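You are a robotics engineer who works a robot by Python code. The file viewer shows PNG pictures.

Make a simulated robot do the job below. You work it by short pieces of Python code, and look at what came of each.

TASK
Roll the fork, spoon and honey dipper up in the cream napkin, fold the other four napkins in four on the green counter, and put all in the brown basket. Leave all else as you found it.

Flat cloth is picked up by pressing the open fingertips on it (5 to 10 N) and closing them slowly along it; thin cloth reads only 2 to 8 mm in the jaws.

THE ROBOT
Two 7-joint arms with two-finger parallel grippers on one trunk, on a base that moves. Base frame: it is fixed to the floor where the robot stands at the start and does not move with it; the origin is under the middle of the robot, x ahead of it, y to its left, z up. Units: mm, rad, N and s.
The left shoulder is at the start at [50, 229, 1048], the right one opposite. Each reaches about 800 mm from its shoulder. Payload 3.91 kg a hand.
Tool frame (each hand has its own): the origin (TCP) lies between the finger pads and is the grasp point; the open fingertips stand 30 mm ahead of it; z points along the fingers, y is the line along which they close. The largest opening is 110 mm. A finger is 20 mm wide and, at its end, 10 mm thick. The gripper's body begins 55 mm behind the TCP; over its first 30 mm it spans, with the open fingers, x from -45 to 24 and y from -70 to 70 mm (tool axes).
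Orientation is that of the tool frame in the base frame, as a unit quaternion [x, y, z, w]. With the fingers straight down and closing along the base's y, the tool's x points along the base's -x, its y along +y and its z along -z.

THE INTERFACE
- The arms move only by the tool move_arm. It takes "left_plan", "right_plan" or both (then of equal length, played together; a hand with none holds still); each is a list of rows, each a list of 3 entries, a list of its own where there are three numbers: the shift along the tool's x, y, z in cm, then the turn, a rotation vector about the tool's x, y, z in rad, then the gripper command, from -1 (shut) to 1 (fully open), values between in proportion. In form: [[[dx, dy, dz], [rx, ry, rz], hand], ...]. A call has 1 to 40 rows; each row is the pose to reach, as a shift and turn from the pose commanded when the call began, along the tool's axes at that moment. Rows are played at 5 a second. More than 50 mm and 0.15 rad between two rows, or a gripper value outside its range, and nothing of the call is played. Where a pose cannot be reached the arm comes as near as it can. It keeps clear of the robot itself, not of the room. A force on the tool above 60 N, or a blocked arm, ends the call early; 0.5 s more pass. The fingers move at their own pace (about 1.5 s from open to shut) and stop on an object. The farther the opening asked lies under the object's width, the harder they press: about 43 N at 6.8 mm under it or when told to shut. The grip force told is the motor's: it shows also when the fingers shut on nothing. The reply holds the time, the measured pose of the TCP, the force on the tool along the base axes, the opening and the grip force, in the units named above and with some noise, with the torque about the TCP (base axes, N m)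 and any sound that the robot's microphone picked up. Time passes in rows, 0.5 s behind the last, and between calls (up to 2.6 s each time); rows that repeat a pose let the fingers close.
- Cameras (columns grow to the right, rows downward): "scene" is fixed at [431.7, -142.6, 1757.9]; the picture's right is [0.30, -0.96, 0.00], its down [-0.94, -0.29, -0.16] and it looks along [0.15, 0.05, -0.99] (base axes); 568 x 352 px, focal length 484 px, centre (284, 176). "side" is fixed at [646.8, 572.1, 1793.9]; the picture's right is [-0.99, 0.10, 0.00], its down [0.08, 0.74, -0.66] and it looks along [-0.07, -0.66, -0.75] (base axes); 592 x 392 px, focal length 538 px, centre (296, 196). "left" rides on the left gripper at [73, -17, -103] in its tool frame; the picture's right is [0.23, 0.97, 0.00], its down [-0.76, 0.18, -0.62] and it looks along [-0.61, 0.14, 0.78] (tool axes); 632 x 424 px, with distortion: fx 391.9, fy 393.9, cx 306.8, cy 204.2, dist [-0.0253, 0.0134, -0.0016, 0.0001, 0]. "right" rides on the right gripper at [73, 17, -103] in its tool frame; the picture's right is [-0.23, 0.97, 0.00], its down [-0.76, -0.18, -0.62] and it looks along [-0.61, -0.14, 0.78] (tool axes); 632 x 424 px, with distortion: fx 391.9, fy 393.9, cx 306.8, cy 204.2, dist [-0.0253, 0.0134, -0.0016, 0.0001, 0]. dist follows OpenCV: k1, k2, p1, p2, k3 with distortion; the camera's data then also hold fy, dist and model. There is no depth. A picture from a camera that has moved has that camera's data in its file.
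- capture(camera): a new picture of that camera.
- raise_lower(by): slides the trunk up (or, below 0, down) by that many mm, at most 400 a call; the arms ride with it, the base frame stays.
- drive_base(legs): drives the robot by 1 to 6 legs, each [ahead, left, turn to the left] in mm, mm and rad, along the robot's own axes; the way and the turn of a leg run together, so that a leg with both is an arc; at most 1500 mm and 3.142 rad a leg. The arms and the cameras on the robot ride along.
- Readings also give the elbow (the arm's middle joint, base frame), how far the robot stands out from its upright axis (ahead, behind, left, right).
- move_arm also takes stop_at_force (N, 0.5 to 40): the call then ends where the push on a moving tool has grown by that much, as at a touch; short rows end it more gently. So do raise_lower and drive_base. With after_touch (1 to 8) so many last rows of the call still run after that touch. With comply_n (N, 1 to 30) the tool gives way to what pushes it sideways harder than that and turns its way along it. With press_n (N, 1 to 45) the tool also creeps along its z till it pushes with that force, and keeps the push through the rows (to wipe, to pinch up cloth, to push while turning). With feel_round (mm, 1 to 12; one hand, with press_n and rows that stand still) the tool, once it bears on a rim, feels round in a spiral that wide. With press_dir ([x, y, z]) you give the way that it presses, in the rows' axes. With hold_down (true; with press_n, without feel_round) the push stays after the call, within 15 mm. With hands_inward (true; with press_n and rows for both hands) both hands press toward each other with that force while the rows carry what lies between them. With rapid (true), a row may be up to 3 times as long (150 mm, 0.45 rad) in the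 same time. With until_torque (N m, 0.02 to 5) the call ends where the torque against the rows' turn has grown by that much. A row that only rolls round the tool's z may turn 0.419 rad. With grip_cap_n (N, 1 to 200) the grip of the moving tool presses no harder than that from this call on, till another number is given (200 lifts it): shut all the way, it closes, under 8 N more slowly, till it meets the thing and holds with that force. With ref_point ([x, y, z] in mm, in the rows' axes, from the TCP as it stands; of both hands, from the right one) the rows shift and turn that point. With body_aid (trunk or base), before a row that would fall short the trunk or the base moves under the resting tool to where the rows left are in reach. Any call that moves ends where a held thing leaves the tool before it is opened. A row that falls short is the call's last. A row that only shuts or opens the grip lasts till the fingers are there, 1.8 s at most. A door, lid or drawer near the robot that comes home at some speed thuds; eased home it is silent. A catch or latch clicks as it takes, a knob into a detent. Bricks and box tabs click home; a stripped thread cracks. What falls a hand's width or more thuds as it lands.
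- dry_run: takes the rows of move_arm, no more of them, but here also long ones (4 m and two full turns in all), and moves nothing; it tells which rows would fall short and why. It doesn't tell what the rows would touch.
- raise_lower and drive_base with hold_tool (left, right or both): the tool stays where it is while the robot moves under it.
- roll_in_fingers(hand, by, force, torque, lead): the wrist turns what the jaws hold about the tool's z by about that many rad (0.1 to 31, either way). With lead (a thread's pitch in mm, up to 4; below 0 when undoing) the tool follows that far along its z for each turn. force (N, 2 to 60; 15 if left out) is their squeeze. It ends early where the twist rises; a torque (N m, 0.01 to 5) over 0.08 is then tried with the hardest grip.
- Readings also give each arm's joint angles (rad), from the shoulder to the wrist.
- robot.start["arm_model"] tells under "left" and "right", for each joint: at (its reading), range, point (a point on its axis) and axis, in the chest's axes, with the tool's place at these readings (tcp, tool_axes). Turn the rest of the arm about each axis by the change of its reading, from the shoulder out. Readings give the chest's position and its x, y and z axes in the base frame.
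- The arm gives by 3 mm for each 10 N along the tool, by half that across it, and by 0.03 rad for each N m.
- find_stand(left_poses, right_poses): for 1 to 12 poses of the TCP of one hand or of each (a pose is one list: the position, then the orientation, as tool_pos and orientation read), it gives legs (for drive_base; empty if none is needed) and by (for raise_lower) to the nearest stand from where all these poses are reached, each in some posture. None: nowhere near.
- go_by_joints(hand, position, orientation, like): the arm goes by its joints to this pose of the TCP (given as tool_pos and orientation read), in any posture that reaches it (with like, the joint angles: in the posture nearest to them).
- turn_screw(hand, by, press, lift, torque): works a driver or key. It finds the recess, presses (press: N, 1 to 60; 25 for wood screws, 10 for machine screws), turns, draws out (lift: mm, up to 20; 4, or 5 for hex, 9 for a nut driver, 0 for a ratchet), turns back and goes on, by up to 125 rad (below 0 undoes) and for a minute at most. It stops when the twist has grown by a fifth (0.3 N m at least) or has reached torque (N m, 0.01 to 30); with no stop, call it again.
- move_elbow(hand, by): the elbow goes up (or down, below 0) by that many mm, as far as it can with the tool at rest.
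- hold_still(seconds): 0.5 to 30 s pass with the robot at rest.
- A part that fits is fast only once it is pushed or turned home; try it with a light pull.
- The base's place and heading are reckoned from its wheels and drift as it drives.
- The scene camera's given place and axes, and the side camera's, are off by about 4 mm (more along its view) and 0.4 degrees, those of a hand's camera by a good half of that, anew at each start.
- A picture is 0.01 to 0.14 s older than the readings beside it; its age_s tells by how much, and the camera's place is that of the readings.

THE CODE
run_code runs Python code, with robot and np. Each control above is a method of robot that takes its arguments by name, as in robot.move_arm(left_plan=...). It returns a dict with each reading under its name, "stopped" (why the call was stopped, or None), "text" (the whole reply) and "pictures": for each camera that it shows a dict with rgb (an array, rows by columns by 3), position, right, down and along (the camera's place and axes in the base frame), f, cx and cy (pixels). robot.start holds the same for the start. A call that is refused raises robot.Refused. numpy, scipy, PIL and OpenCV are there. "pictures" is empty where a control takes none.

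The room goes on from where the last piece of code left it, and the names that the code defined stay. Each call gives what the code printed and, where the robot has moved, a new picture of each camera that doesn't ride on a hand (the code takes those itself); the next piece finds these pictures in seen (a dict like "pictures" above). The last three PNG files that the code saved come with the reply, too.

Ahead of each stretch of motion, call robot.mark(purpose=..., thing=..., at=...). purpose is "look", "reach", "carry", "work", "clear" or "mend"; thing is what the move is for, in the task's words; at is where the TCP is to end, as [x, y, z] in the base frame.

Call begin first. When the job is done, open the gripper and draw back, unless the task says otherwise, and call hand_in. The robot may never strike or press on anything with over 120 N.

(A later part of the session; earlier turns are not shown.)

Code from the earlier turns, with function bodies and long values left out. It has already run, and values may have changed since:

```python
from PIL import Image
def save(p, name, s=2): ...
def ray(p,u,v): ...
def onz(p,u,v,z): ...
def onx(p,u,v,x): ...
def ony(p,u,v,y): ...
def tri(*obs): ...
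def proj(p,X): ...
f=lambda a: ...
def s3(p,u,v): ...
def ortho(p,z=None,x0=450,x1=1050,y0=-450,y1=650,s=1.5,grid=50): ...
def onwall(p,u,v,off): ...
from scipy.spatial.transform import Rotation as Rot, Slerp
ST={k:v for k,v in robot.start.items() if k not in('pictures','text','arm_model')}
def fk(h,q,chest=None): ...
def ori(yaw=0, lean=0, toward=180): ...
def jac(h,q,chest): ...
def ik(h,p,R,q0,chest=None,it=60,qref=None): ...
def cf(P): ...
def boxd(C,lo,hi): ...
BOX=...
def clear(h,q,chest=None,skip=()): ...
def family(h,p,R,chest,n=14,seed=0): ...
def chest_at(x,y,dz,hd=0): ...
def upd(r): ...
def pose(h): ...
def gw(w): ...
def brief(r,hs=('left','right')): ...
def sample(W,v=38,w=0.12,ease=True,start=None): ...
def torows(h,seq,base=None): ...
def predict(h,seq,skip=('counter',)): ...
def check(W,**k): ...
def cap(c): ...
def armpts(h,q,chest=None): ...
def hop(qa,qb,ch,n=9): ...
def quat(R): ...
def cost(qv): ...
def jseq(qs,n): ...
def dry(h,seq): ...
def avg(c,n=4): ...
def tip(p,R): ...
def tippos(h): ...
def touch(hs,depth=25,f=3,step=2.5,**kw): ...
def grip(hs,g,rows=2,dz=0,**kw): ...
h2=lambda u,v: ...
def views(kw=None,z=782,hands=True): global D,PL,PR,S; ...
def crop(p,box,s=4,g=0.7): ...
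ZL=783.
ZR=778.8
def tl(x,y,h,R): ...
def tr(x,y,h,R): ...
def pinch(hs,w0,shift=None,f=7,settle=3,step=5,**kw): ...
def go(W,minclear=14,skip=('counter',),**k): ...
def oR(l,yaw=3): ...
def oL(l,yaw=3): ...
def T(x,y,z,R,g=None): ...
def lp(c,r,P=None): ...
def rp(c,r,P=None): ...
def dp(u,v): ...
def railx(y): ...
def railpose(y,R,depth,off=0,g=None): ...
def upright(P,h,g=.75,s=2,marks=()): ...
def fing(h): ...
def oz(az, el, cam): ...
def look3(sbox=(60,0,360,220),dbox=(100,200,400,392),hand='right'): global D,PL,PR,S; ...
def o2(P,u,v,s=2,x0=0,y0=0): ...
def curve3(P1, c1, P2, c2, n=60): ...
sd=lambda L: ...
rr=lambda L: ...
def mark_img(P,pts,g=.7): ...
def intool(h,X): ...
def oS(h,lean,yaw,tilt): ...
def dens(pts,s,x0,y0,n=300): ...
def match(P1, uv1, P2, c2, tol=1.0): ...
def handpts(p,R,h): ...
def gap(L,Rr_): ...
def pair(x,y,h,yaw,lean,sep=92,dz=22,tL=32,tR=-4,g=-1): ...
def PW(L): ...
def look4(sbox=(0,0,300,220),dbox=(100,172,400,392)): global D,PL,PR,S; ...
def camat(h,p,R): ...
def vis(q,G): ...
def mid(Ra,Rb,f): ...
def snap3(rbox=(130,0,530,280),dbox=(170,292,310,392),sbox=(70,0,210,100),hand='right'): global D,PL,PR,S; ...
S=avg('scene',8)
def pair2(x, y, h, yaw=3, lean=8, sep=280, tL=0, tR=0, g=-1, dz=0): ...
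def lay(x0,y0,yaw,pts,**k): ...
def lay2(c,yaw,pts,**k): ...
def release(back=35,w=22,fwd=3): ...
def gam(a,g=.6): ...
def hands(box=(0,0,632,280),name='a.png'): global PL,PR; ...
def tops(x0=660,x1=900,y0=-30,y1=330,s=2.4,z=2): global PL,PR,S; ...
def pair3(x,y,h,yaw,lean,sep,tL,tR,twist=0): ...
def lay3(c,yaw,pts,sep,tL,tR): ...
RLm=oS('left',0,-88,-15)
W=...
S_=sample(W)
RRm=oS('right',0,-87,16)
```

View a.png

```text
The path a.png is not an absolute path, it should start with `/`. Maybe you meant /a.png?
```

```python
import os
print(os.getcwd())
print(tippos('left'),tippos('right'),pose('left'),pose('right'))
print(ST['left_joint angles'],ST['right_joint angles'])
def ridge(y,h,lean,xL=844,xR=716,dyR=0):
    # lean>0: wrists lean toward +y
    Q=Rot.from_rotvec([-np.radians(lean),0,0]).as_matrix()
    return T(xL,y,ZL+h,Q@RLm,-1),T(xR,y+dyR,ZR+h,Q@RRm,-1)
for nm,L in {'plus':[ridge(194,60,0),ridge(194,150,0),ridge(215,110,5),ridge(270,50,15),ridge(325,14,25)],
             'plus0':[ridge(194,60,0),ridge(194,150,0),ridge(215,110,0),ridge(270,50,0),ridge(325,14,0)],
             'minus':[ridge(194,60,0),ridge(240,150,0),ridge(280,150,0),ridge(260,110,-5),ridge(215,50,-15),ridge(165,14,-25)]}.items():
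    print(nm);check(PW(L))
    print([gap(a,b) for a,b in L])
```

```text
/workdir/runs/start0
[843.76705087 193.01775414 787.57724451] [716.1856424  195.06078006 780.62880686] (array([835.8, 193. , 816.5]), array([[ 0.96352204,  0.03314706,  0.26556836],
       [ 0.03421871, -0.99941419,  0.0005918 ],
       [ 0.26543241,  0.00851719, -0.96409185]])) (array([707.7, 194.6, 809.4]), array([[-0.9577188 , -0.05261083,  0.28285475],
       [-0.05032114,  0.99861498,  0.01535934],
       [-0.28327105,  0.00047635, -0.95903977]]))
[1.398, 0.127, -1.99, 0.92, 1.473, -0.935, -2.224] [1.201, -0.024, -1.735, 1.229, 0.974, -1.248, 1.389]
plus
left 11 rows {'clear': (11, 'back', 'hand', 10), 'ikerr': np.float64(0.1), 'lim': np.float64(0.12), 'q': [1.25, 0.59, -1.68, 0.98, 1.9, -0.81, -2.88], 'el': [522.0, 499.0, 1104.0]}
right 11 rows {'clear': (-3, 'roll', 'hand', 10), 'ikerr': np.float64(381.6), 'lim': np.float64(0.02), 'q': [1.06, -0.38, -1.65, 0.05, 0.81, -1.36, 0.83], 'el': [528.0, 19.0, 1052.0]}
dry: right hand would fall short: row 8, 9, 10, 11 (row 8: joint 2 at its end (1 is at the shoulder); short by 11.0 mm and 0.017 rad; no clear posture reaches the last pose from here; it does with the base 141.0 mm ahead and 141.0 to the left; with body_aid the robot looks for a place from which the rows are in reach)
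[35.3, 35.3, 35.3, 35.1, 35.0]
plus0
left 11 rows {'clear': (15, 'back', 'hand', 9), 'ikerr': np.float64(0.1), 'lim': np.float64(0.54), 'q': [1.44, 0.43, -1.99, 1.07, 1.5, -0.9, -2.4], 'el': [554.0, 458.0, 1144.0]}
right 11 rows {'clear': (44, 'roll', 'hand', 10), 'ikerr': np.float64(132.4), 'lim': np.float64(0.02), 'q': [1.13, -0.38, -1.59, 0.54, 0.93, -1.24, 1.17], 'el': [537.0, 19.0, 1068.0]}
dry: right hand would fall short: row 10, 11 (row 10: joint 2 at its end (1 is at the shoulder); short by 15.0 mm and 0.0 rad; no clear posture reaches the last pose from here; it does with the base 100.0 mm ahead and 0.0 to the left; it does with the tool turned by [0.192, -0.175, 0.052] rad about the base axes; with body_aid the robot looks for a place from which the rows are in reach)
[35.3, 35.3, 35.3, 35.3, 35.3]
minus
left 12 rows {'clear': (17, 'back', 'hand', 5), 'ikerr': np.float64(2.2), 'lim': np.float64(0.02), 'q': [1.26, -0.38, -2.13, 0.22, 1.4, -1.26, -2.4], 'el': [541.0, 213.0, 1092.0]}
right 12 rows {'clear': (18, 'roll', 'hand', 11), 'ikerr': np.float64(0.1), 'lim': np.float64(0.14), 'q': [1.1, 0.35, -1.62, 1.55, 0.93, -0.86, 1.39], 'el': [557.0, -202.0, 1054.0]}
dry: every row is in reach
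[35.3, 35.3, 35.3, 35.3, 35.2, 35.1]
at 347 s; pictures: scene, side
```

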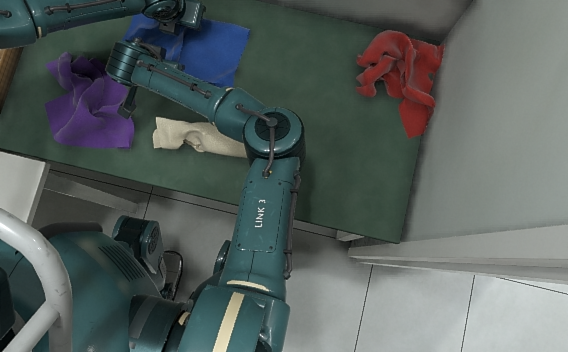

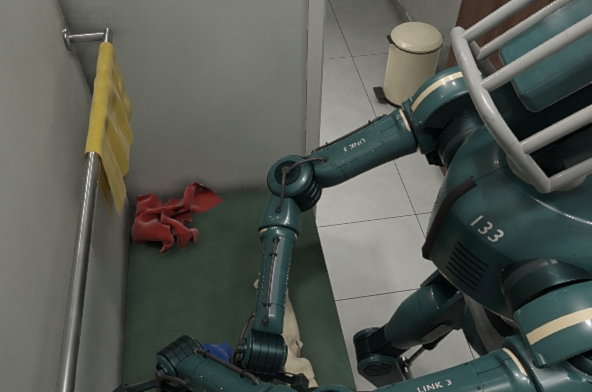

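```python
def ridge(y,h,lean,dx=0,xL=844,xR=716,dyR=2):
    Q=Rot.from_rotvec([-np.radians(lean),0,0]).as_matrix()
    return T(xL+dx,y,ZL+h,Q@RLm,-1),T(xR+dx,y+dyR,ZR+h,Q@RRm,-1)
L=[ridge(195,45,0,-1),ridge(220,105,0,-3),ridge(275,155,0,-6)]
check(PW(L))
robot.mark(purpose='work',thing='blue napkin',at=L[-1][0][0].tolist())
r=go(PW(L),v=26,skip=('counter','roll'))
look4((0,0,300,220),(60,192,360,392))
```

```text
left 7 rows {'clear': (23, 'back', 'hand', 0), 'ikerr': np.float64(0.0), 'lim': np.float64(0.54), 'q': [1.7, 0.44, -1.93, 1.28, 1.57, -1.14, -2.28], 'el': [556.0, 459.0, 1220.0]}
right 7 rows {'clear': (60, 'roll', 'hand', 0), 'ikerr': np.float64(0.0), 'lim': np.float64(0.16), 'q': [1.44, -0.25, -1.55, 1.12, 1.16, -1.5, 1.36], 'el': [578.0, -18.0, 1151.0]}
dry: every row is in reach
t 349.0 stopped None
  left [830.2 275.8 964.1] z [ 0.26  0.01 -0.97] F [-2.0, -0.2, 0.3] open 1.9 gf 42.9 el [ 557.  461. 1216.] q [ 1.69  0.44 -1.91  1.28  1.55 -1.16 -2.27] (24, 'back', 'hand')
  right [701.7 275.7 958.9] z [ 0.27  0.01 -0.96] F [1.7, 0.9, 0.4] open 3.1 gf 6.9 el [ 579.  -19. 1146.] q [ 1.42 -0.24 -1.54  1.12  1.14 -1.51  1.35] (186, 'back', 'hand')
  * left joints allow a turn about the tool's z of [0.698, -5.236]
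  * right joints allow a turn about the tool's z of [1.745, -2.793]
at 351 s; pictures: scene, side, a.png, b.png
```

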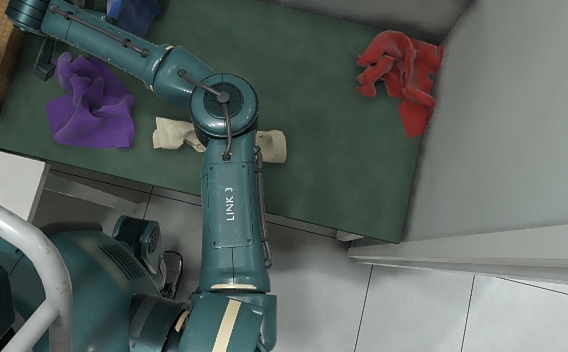

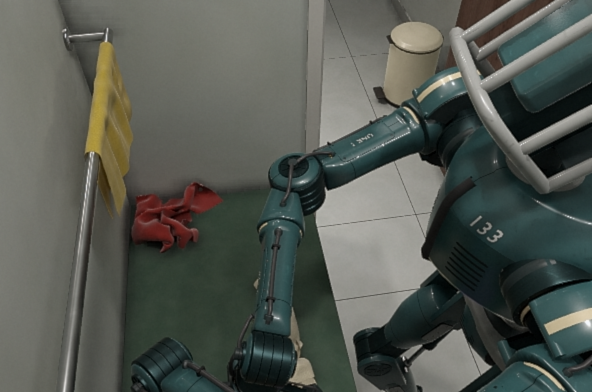

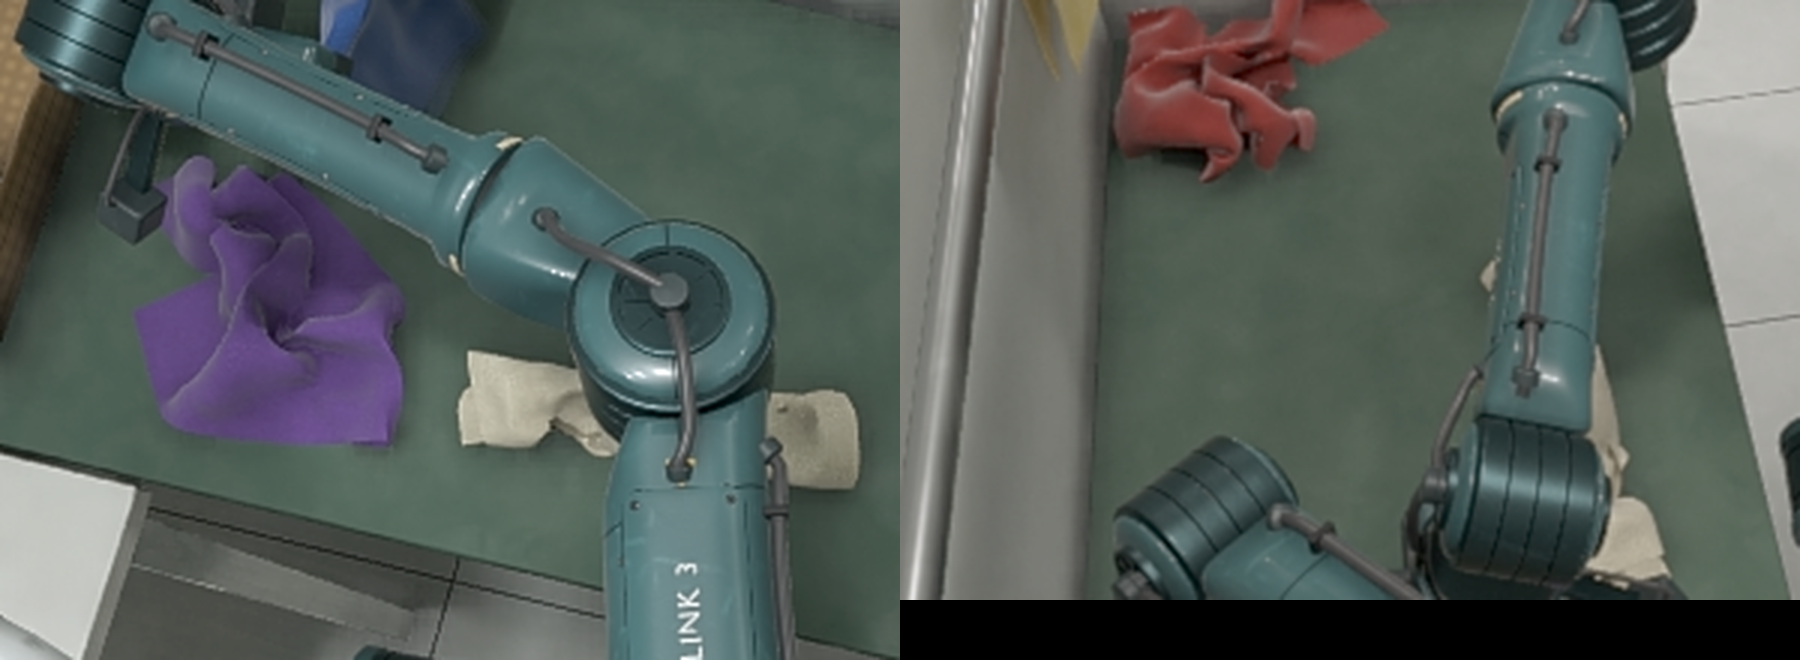

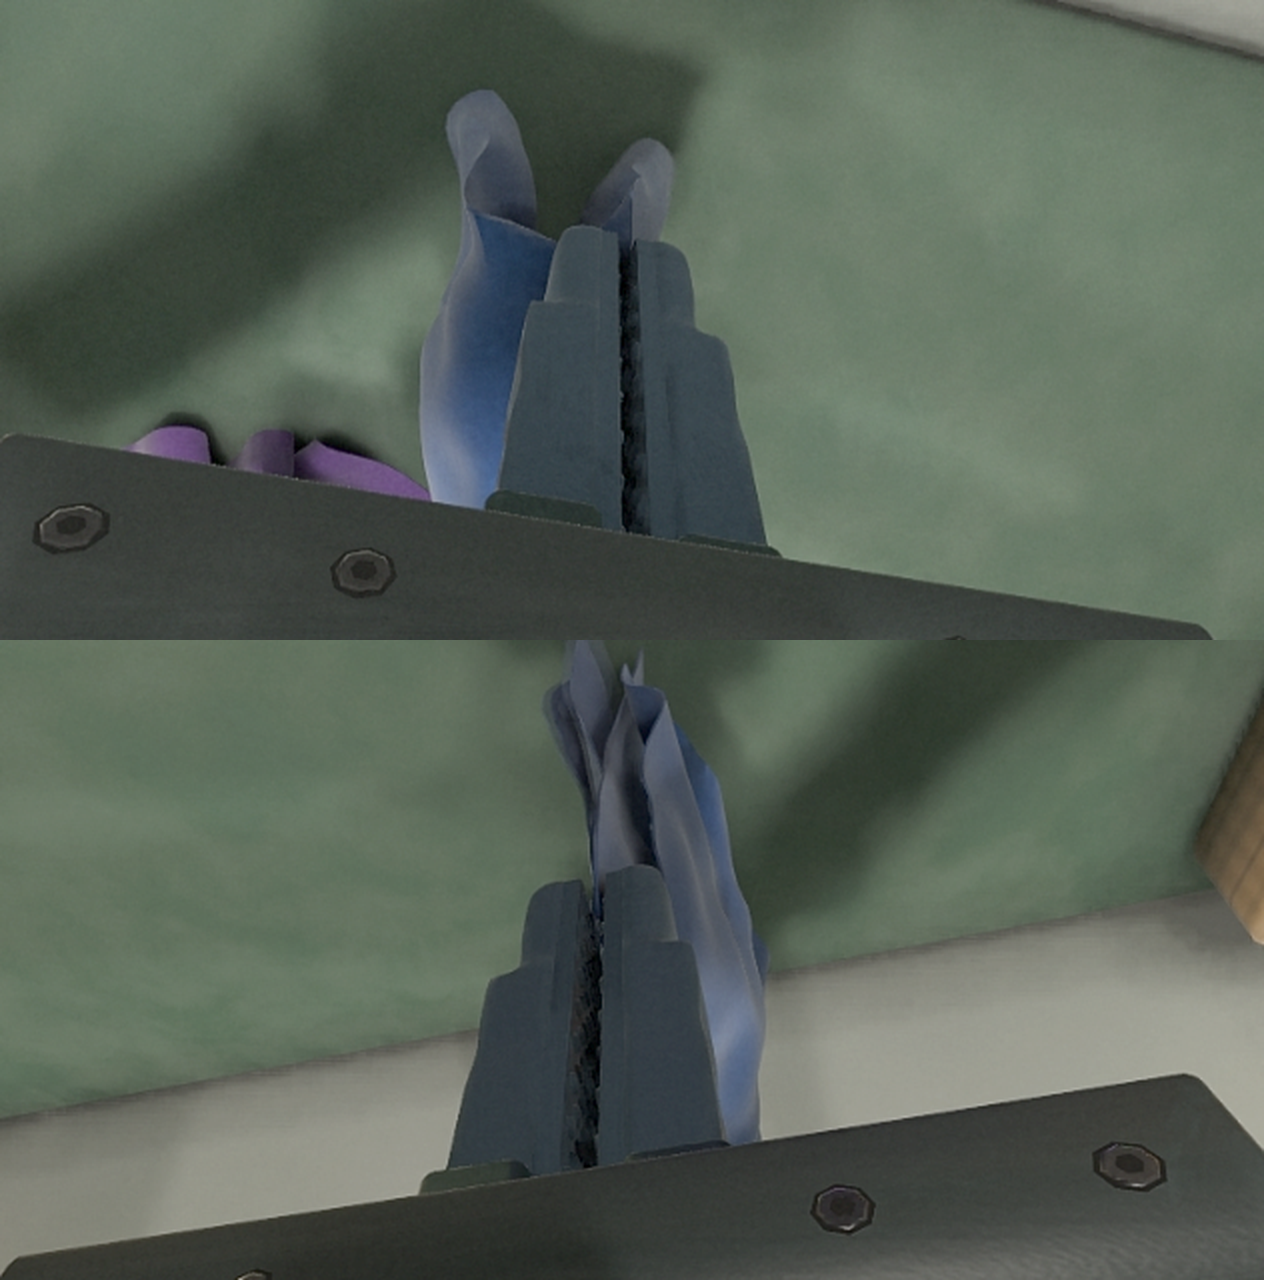

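```python
L=[ridge(300,150,0,-7),ridge(298,130,-2,-7),ridge(268,100,-6,-6),ridge(222,58,-12,-4),ridge(178,14,-20,-3)]
check(PW(L),v=24)
print([gap(a,b) for a,b in L])
```

```text
left 11 rows {'clear': (23, 'back', 'hand', 0), 'ikerr': np.float64(0.0), 'lim': np.float64(0.23), 'q': [1.37, -0.17, -2.08, 0.63, 1.38, -1.22, -2.22], 'el': [571.0, 276.0, 1119.0]}
right 11 rows {'clear': (27, 'roll', 'hand', 10), 'ikerr': np.float64(0.0), 'lim': np.float64(0.07), 'q': [1.12, 0.26, -1.63, 1.51, 0.91, -0.98, 1.42], 'el': [565.0, -175.0, 1055.0]}
dry: every row is in reach
[35.0, 35.1, 35.2, 35.3, 35.4]
at 351 s; pictures: scene, side
```

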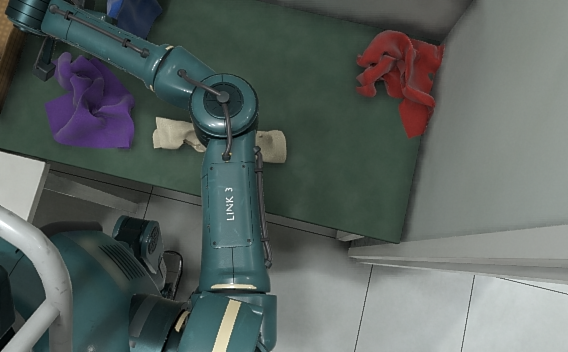

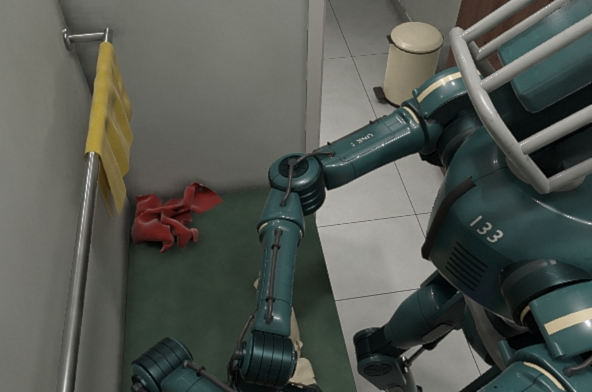

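```python
robot.mark(purpose='work',thing='blue napkin',at=L[-1][0][0].tolist())
r=go(PW(L),v=20,skip=('counter',))
look4((0,0,300,220),(60,192,360,392))
Image.fromarray(gam(ortho(S,785,x0=660,x1=920,y0=80,y1=400,s=3,grid=25),.7)).save('c.png')
```

```text
t 353.8 stopped None
  left [832.5 167.5 823.7] z [ 0.25  0.34 -0.91] F [-1.9, 0.1, 1.6] open 1.9 gf 42.9 el [ 571.  275. 1118.] q [ 1.37 -0.17 -2.09  0.62  1.4  -1.22 -2.22] (29, 'back', 'hand')
  right [704.3 170.2 819.2] z [ 0.28  0.34 -0.9 ] F [1.2, 1.6, 1.0] open 3.1 gf 7.8 el [ 565. -176. 1056.] q [ 1.13  0.26 -1.63  1.51  0.92 -0.97  1.43] (26, 'roll', 'hand')
  * left joints allow a turn about the tool's z of [0.698, -5.236]
  * right joints allow a turn about the tool's z of [2.269, -2.793]
at 354 s; pictures: scene, side, a.png, b.png, c.png
```

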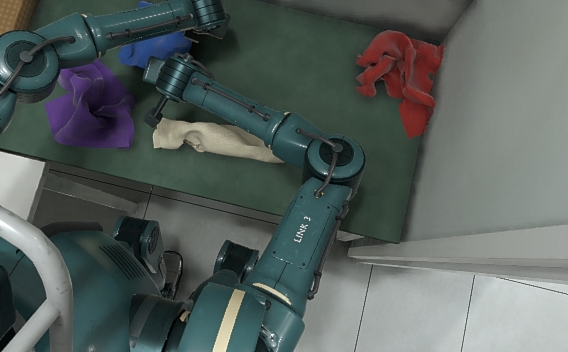

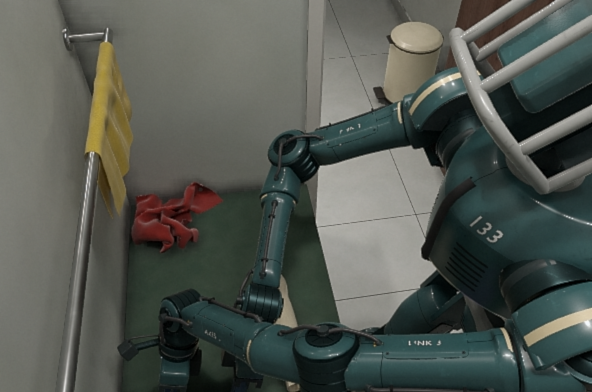

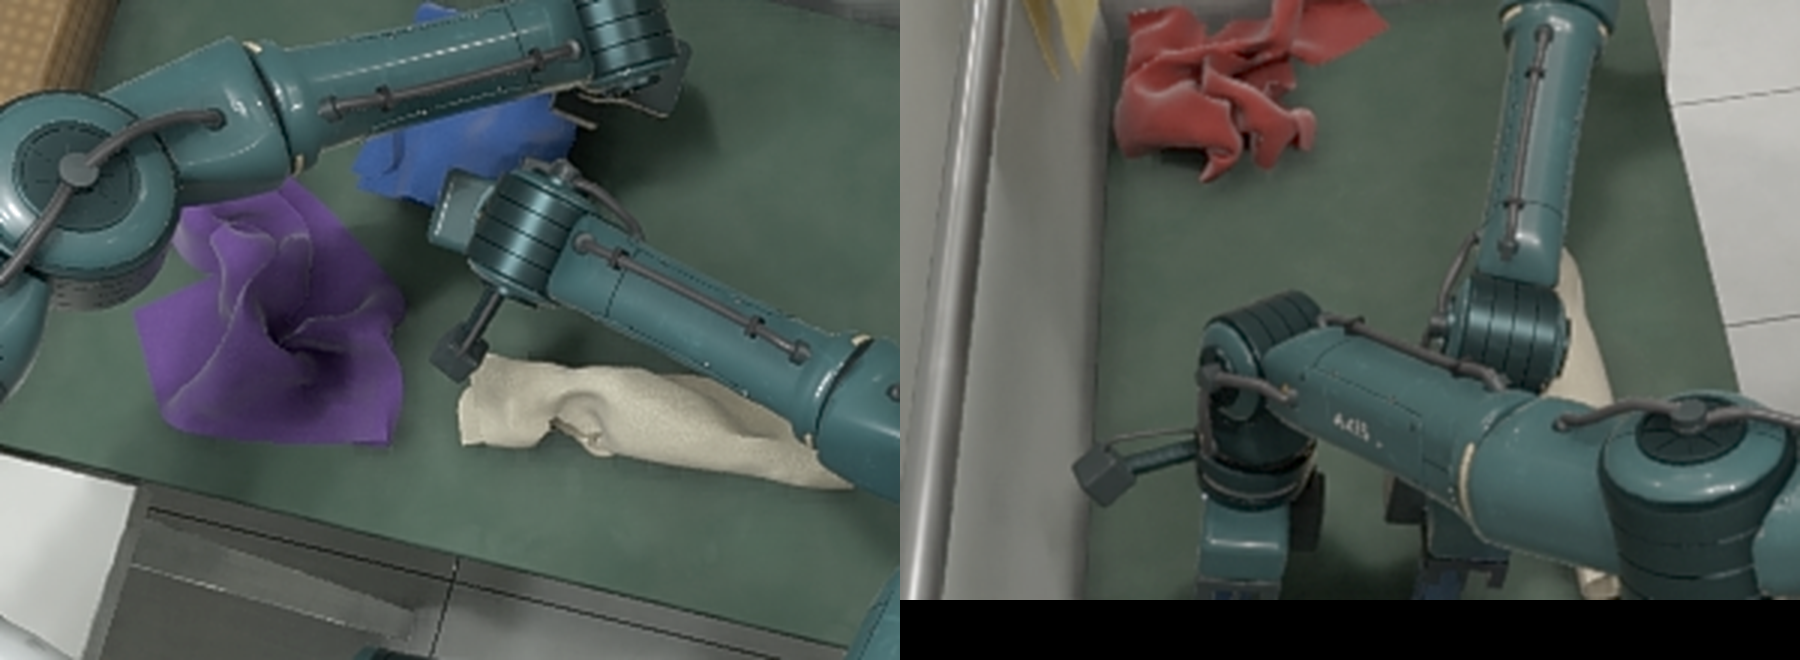

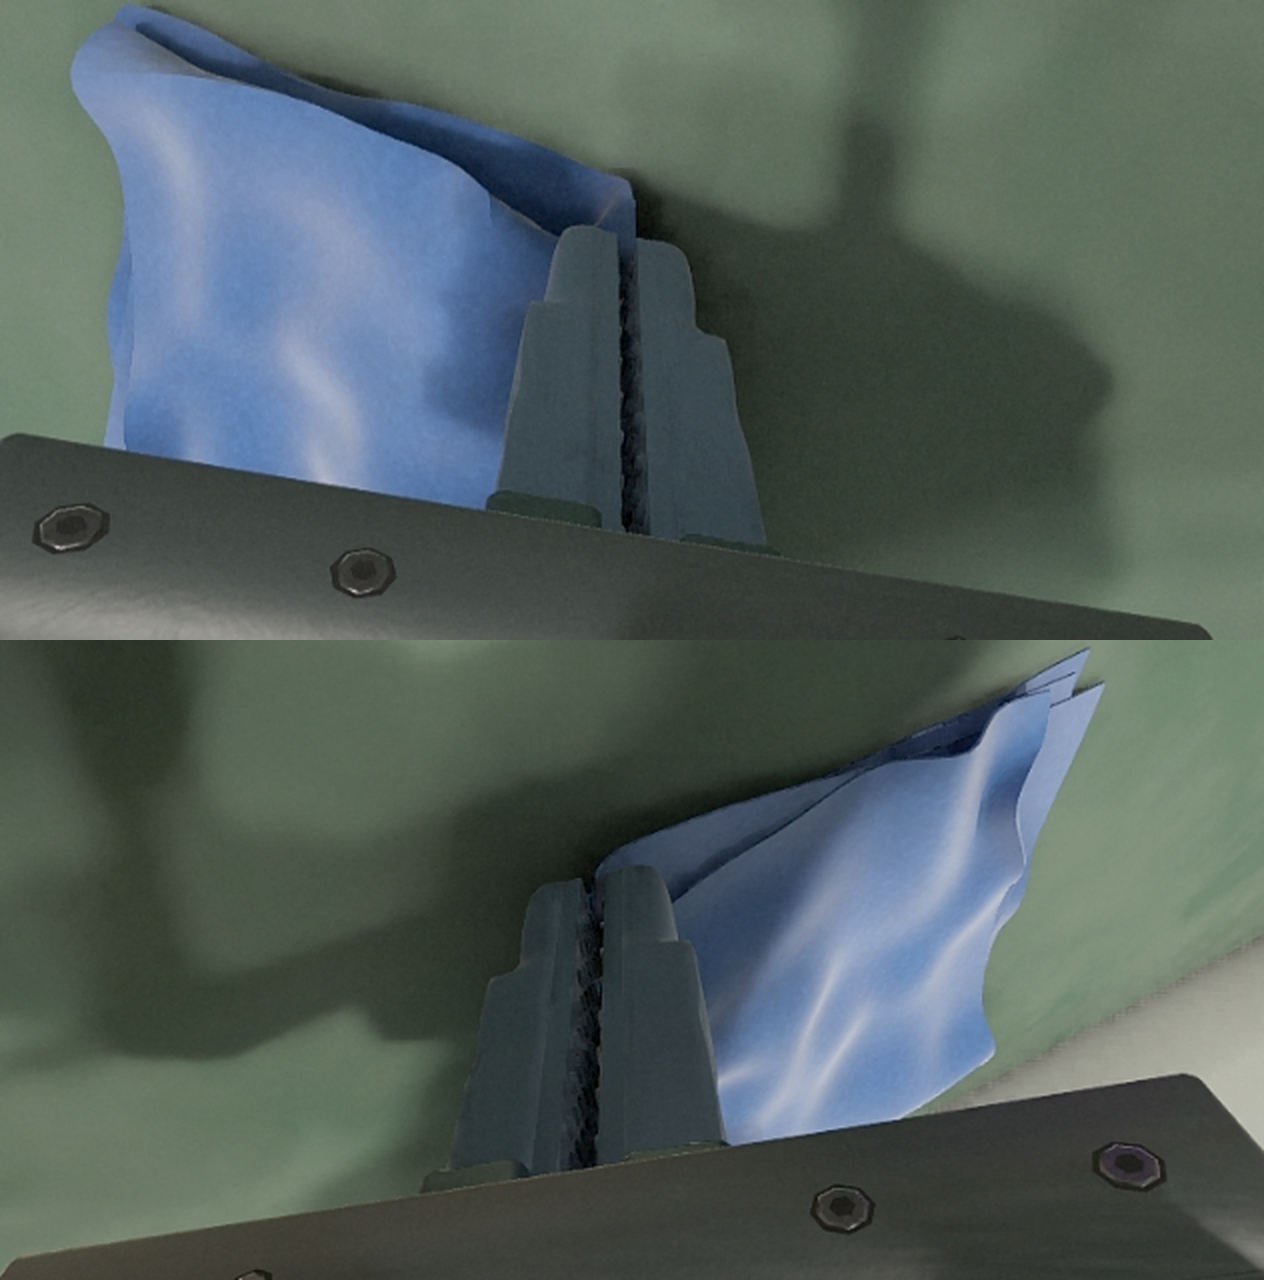

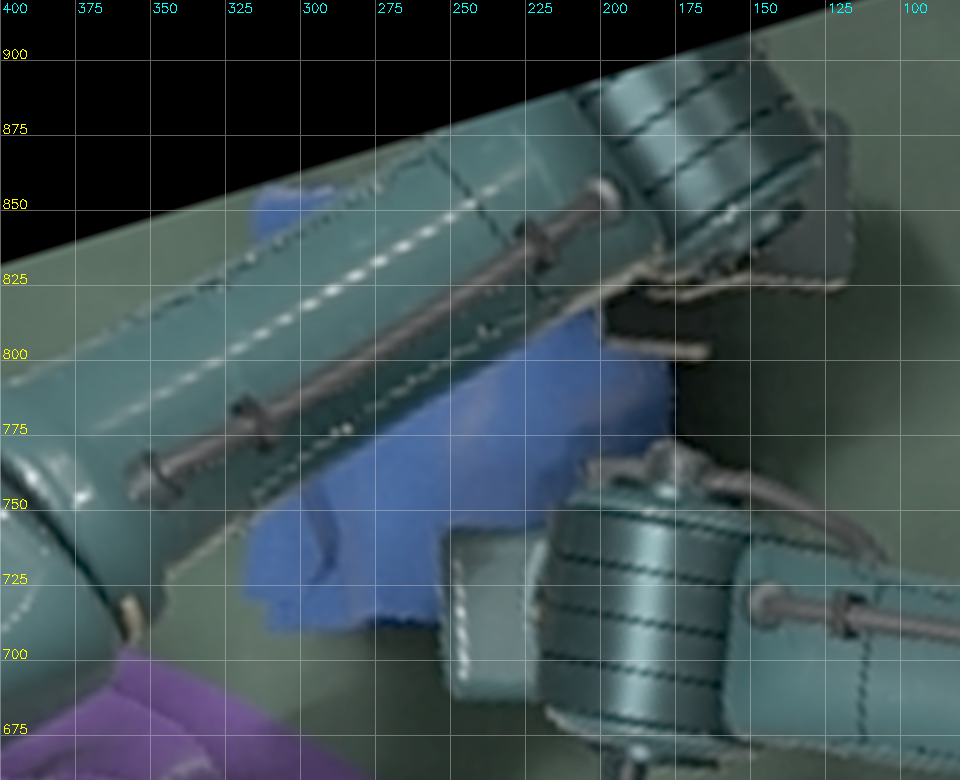

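```python
pl,Rl=pose('left');pr,Rr=pose('right')
W={'left':[(pl+[0,-1,1],Rl,gw(20)),(pl+[-4,-18,25],Rl,gw(24)),(pl+[-20,-15,70],RLm,gw(30)),T(740,300,930,oS('left',0,-50,0),gw(46)),T(615,425,915,oS('left',0,-5,0),gw(46))],
   'right':[(pr+[0,-1,1],Rr,gw(20)),(pr+[-4,-18,25],Rr,gw(24)),(pr+[-20,-15,70],RRm,gw(30)),T(640,170,905,oS('right',0,-50,8),gw(46)),T(590,215,900,oS('right',0,0,5),gw(46))]}
S_=check(W,v=[10,20,30,38,38])
print([gap(a,b) for a,b in zip(S_['left'],S_['right'])])
```

```text
left 21 rows {'clear': (29, 'back', 'hand', 0), 'ikerr': np.float64(0.0), 'lim': np.float64(0.21), 'q': [1.8, 1.18, -2.03, 2.03, 1.55, -1.32, -0.86], 'el': [398.0, 619.0, 1211.0]}
right 21 rows {'clear': (26, 'roll', 'hand', 0), 'ikerr': np.float64(0.0), 'lim': np.float64(0.44), 'q': [1.43, 0.04, -1.65, 1.65, 1.42, -1.41, 0.09], 'el': [596.0, -104.0, 1144.0]}
dry: every row is in reach
[36.0, 36.0, 36.0, 35.6, 35.2, 34.8, 35.9, 38.3, 44.2, 53.8, 66.8, 80.1, 89.4, 97.2, 104.6, 110.7, 115.7, 119.4, 121.9, 123.2, 123.5]
at 354 s; pictures: scene, side
```

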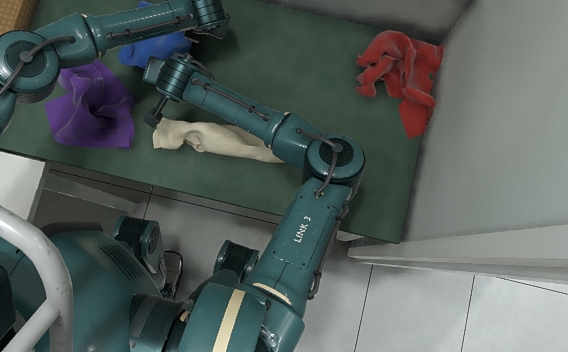

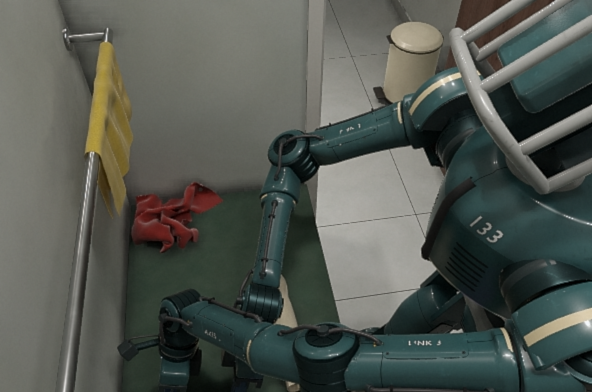

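```python
W1={h:W[h][:3] for h in W}
robot.mark(purpose='clear',thing='blue napkin',at=W1['left'][-1][0].tolist())
r=go(W1,v=[8,16,30])
hands((0,0,632,300))
S=avg('scene',3);Image.fromarray(gam(ortho(S,785,x0=490,x1=920,y0=80,y1=500,s=2.5,grid=25),.7)).save('c.png')
```

```text
t 360.8 stopped None
  left [812.7 152.2 894.1] z [ 0.26  0.01 -0.97] F [-0.7, 0.0, 0.2] open 29.8 gf 0.1 el [ 582.  368. 1177.] q [ 1.56  0.13 -1.94  1.14  1.48 -1.09 -2.06] (48, 'back', 'hand')
  right [684.4 154.8 889.4] z [ 0.28  0.01 -0.96] F [0.5, 1.0, 0.4] open 29.4 gf 0.1 el [ 590. -142. 1114.] q [ 1.33  0.16 -1.66  1.6   1.05 -1.42  1.48] (123, 'roll', 'hand')
  * left joints allow a turn about the tool's z of [0.873, -5.061]
  * right joints allow a turn about the tool's z of [2.269, -2.793]
at 361 s; pictures: scene, side, a.png, c.png
```

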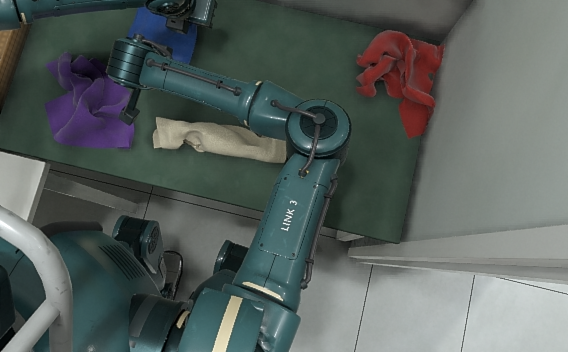

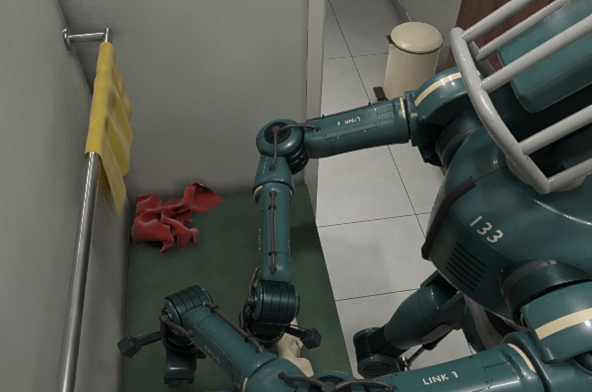

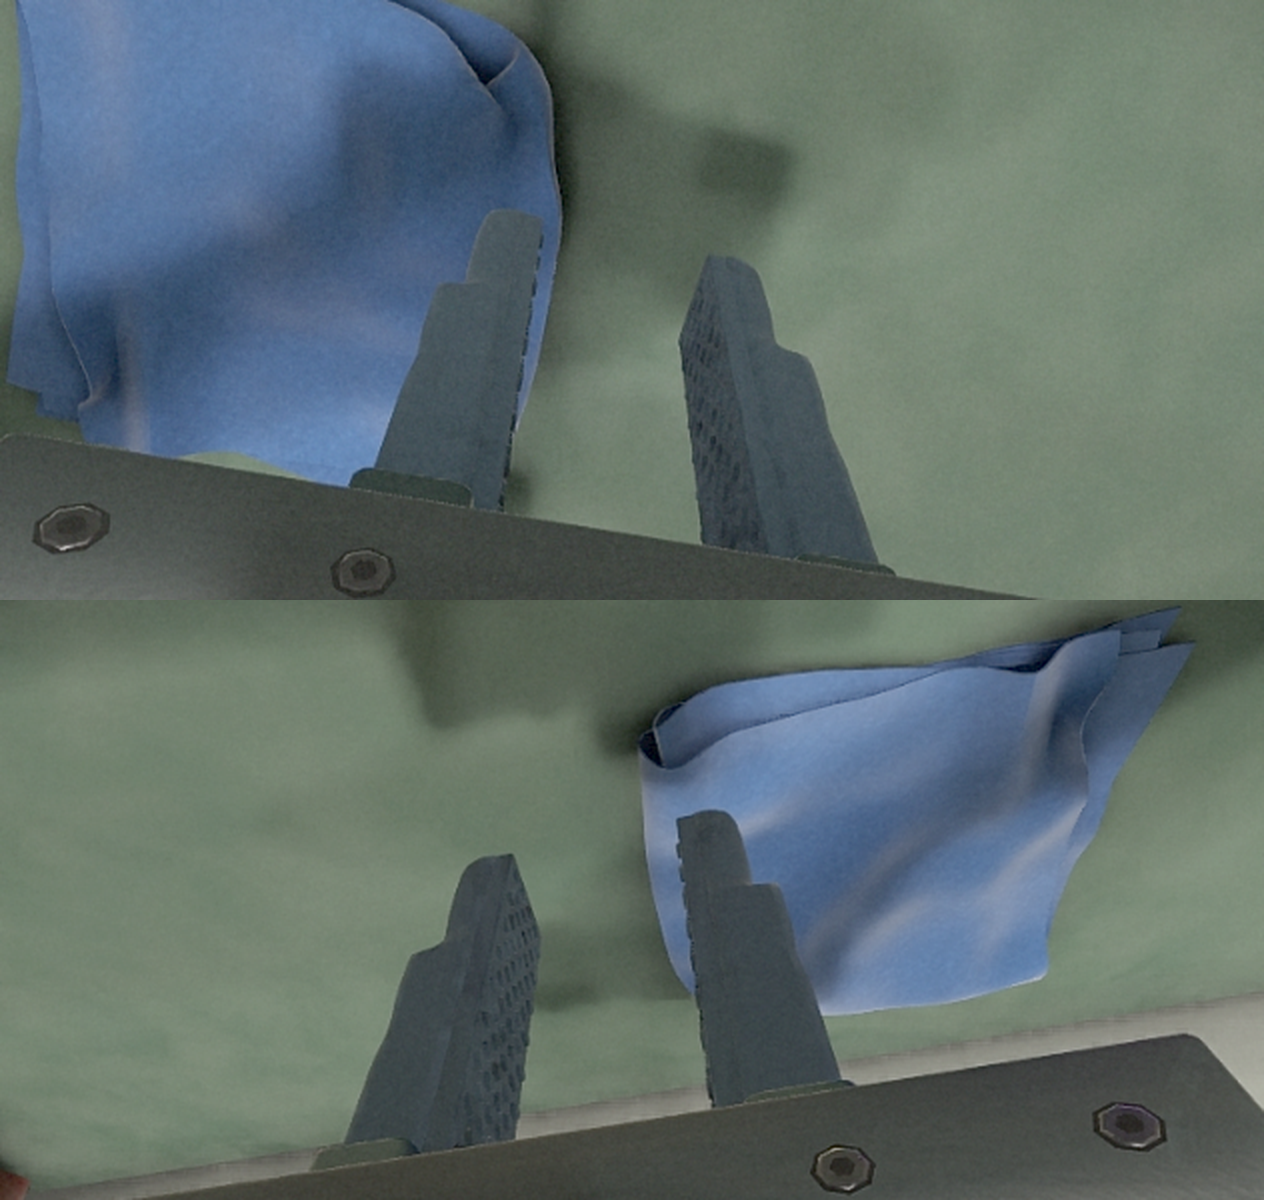

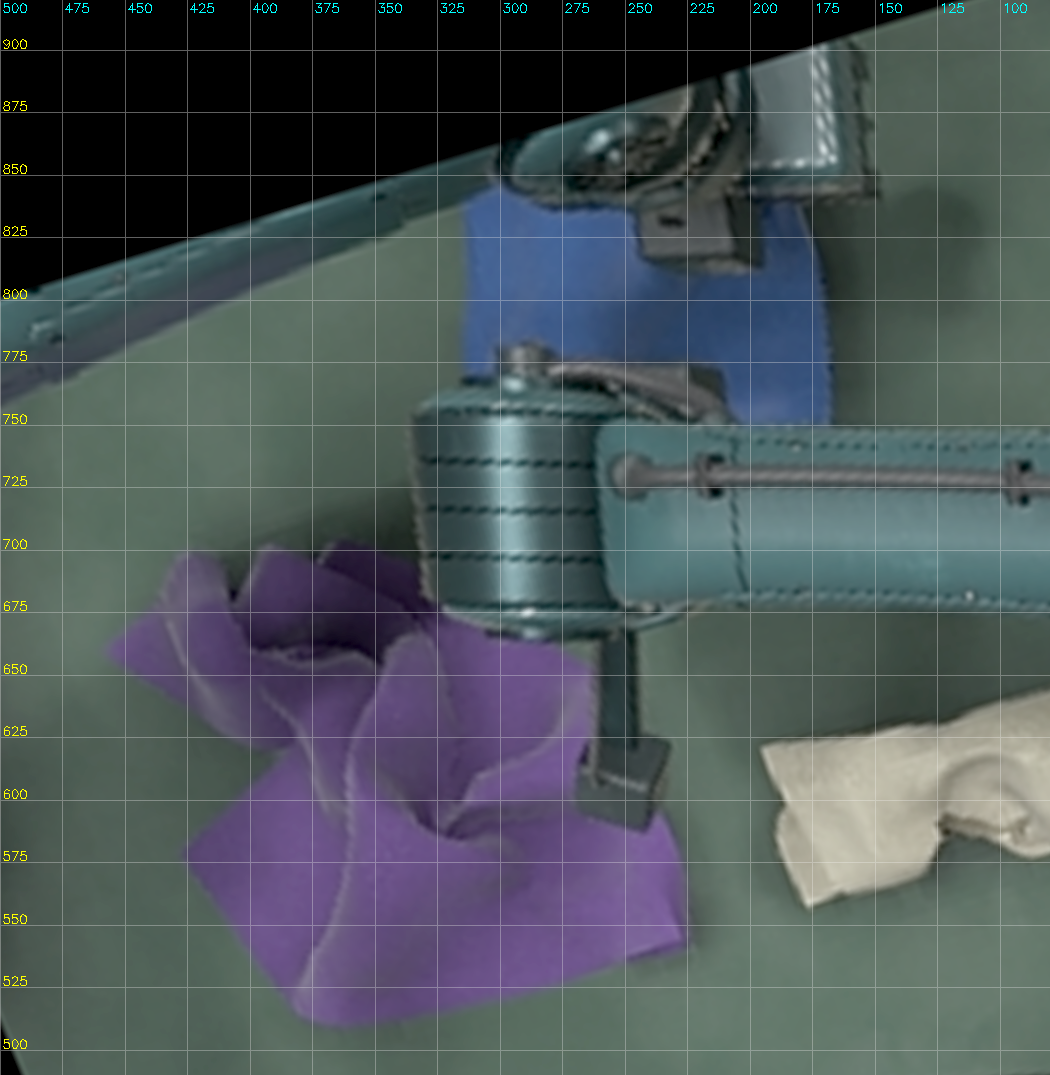

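```python
W2={'left':[T(740,300,925,oS('left',0,-50,0),gw(46)),T(600,430,905,oS('left',0,-5,0),gw(46))],
   'right':[T(640,170,895,oS('right',0,-45,8),gw(46)),T(570,210,890,oS('right',0,0,5),gw(46))]}
robot.mark(purpose='reach',thing='purple napkin',at=W2['left'][-1][0].tolist())
r=go(W2)
PL=avg('left',3);PR=avg('right',3);S=avg('scene',3)
Image.fromarray(crop(PL,(0,0,632,300),2.6,.6)).save('a.png');Image.fromarray(crop(PR,(0,0,632,300),2.6,.6)).save('b.png')
```

```text
t 364.2 stopped None
  left [601.  431.3 933.2] z [-0. -0. -1.] F [0.0, 0.0, 0.3] open 45.3 gf 0.1 el [ 386.  624. 1207.] q [ 1.79  1.22 -2.05  2.06  1.51 -1.29 -0.86] (119, 'basket', 'hand')
  right [570.3 207.8 919.5] z [ 0.    0.09 -1.  ] F [0.4, 0.4, 1.0] open 46.2 gf 0.1 el [ 596. -107. 1141.] q [ 1.42  0.05 -1.68  1.72  1.39 -1.38  0.16] (161, 'roll', 'hand')
  * left joints allow a turn about the tool's z of [2.094, -3.84]
  * right joints allow a turn about the tool's z of [3.142, -3.142]
Traceback (most recent call last):
  File "code166", line 6, in <module>
    Image.fromarray(crop(PL,(0,0,632,300),2.6,.6)).save('a.png');Image.fromarray(crop(PR,(0,0,632,300),2.6,.6)).save('b.png')
                    ~~~~^^^^^^^^^^^^^^^^^^^^^^^^^
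  File "code33", line 5, in crop
    im=Image.fromarray(a).crop(box);return np.array(im.resize((im.width*s,im.height*s),Image.LANCZOS))
                                                    ~~~~~~~~~^^^^^^^^^^^^^^^^^^^^^^^^^^^^^^^^^^^^^^^^
TypeError: 'float' object cannot be interpreted as an integer
at 364 s; pictures: scene, side
```

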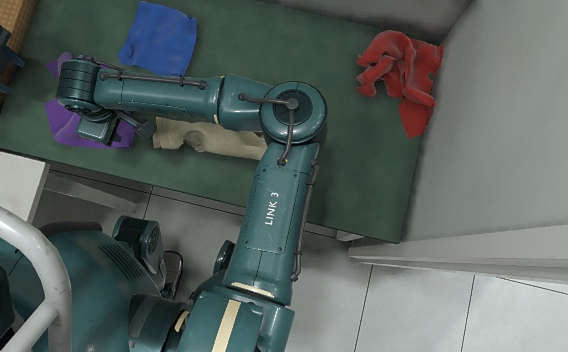

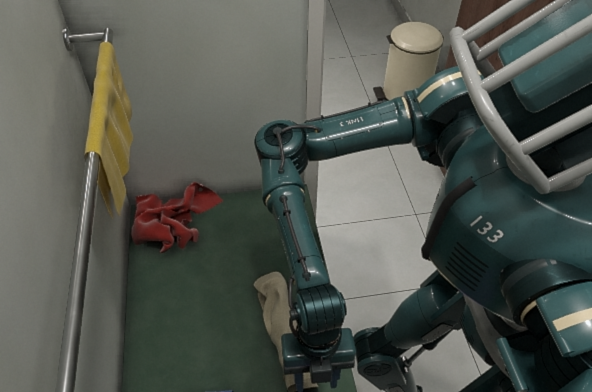

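```python
Image.fromarray(crop(PL,(0,0,632,300),3,.6)).save('a.png');Image.fromarray(crop(PR,(0,0,632,300),3,.6)).save('b.png')
```

```text
at 364 s; pictures: a.png, b.png
```

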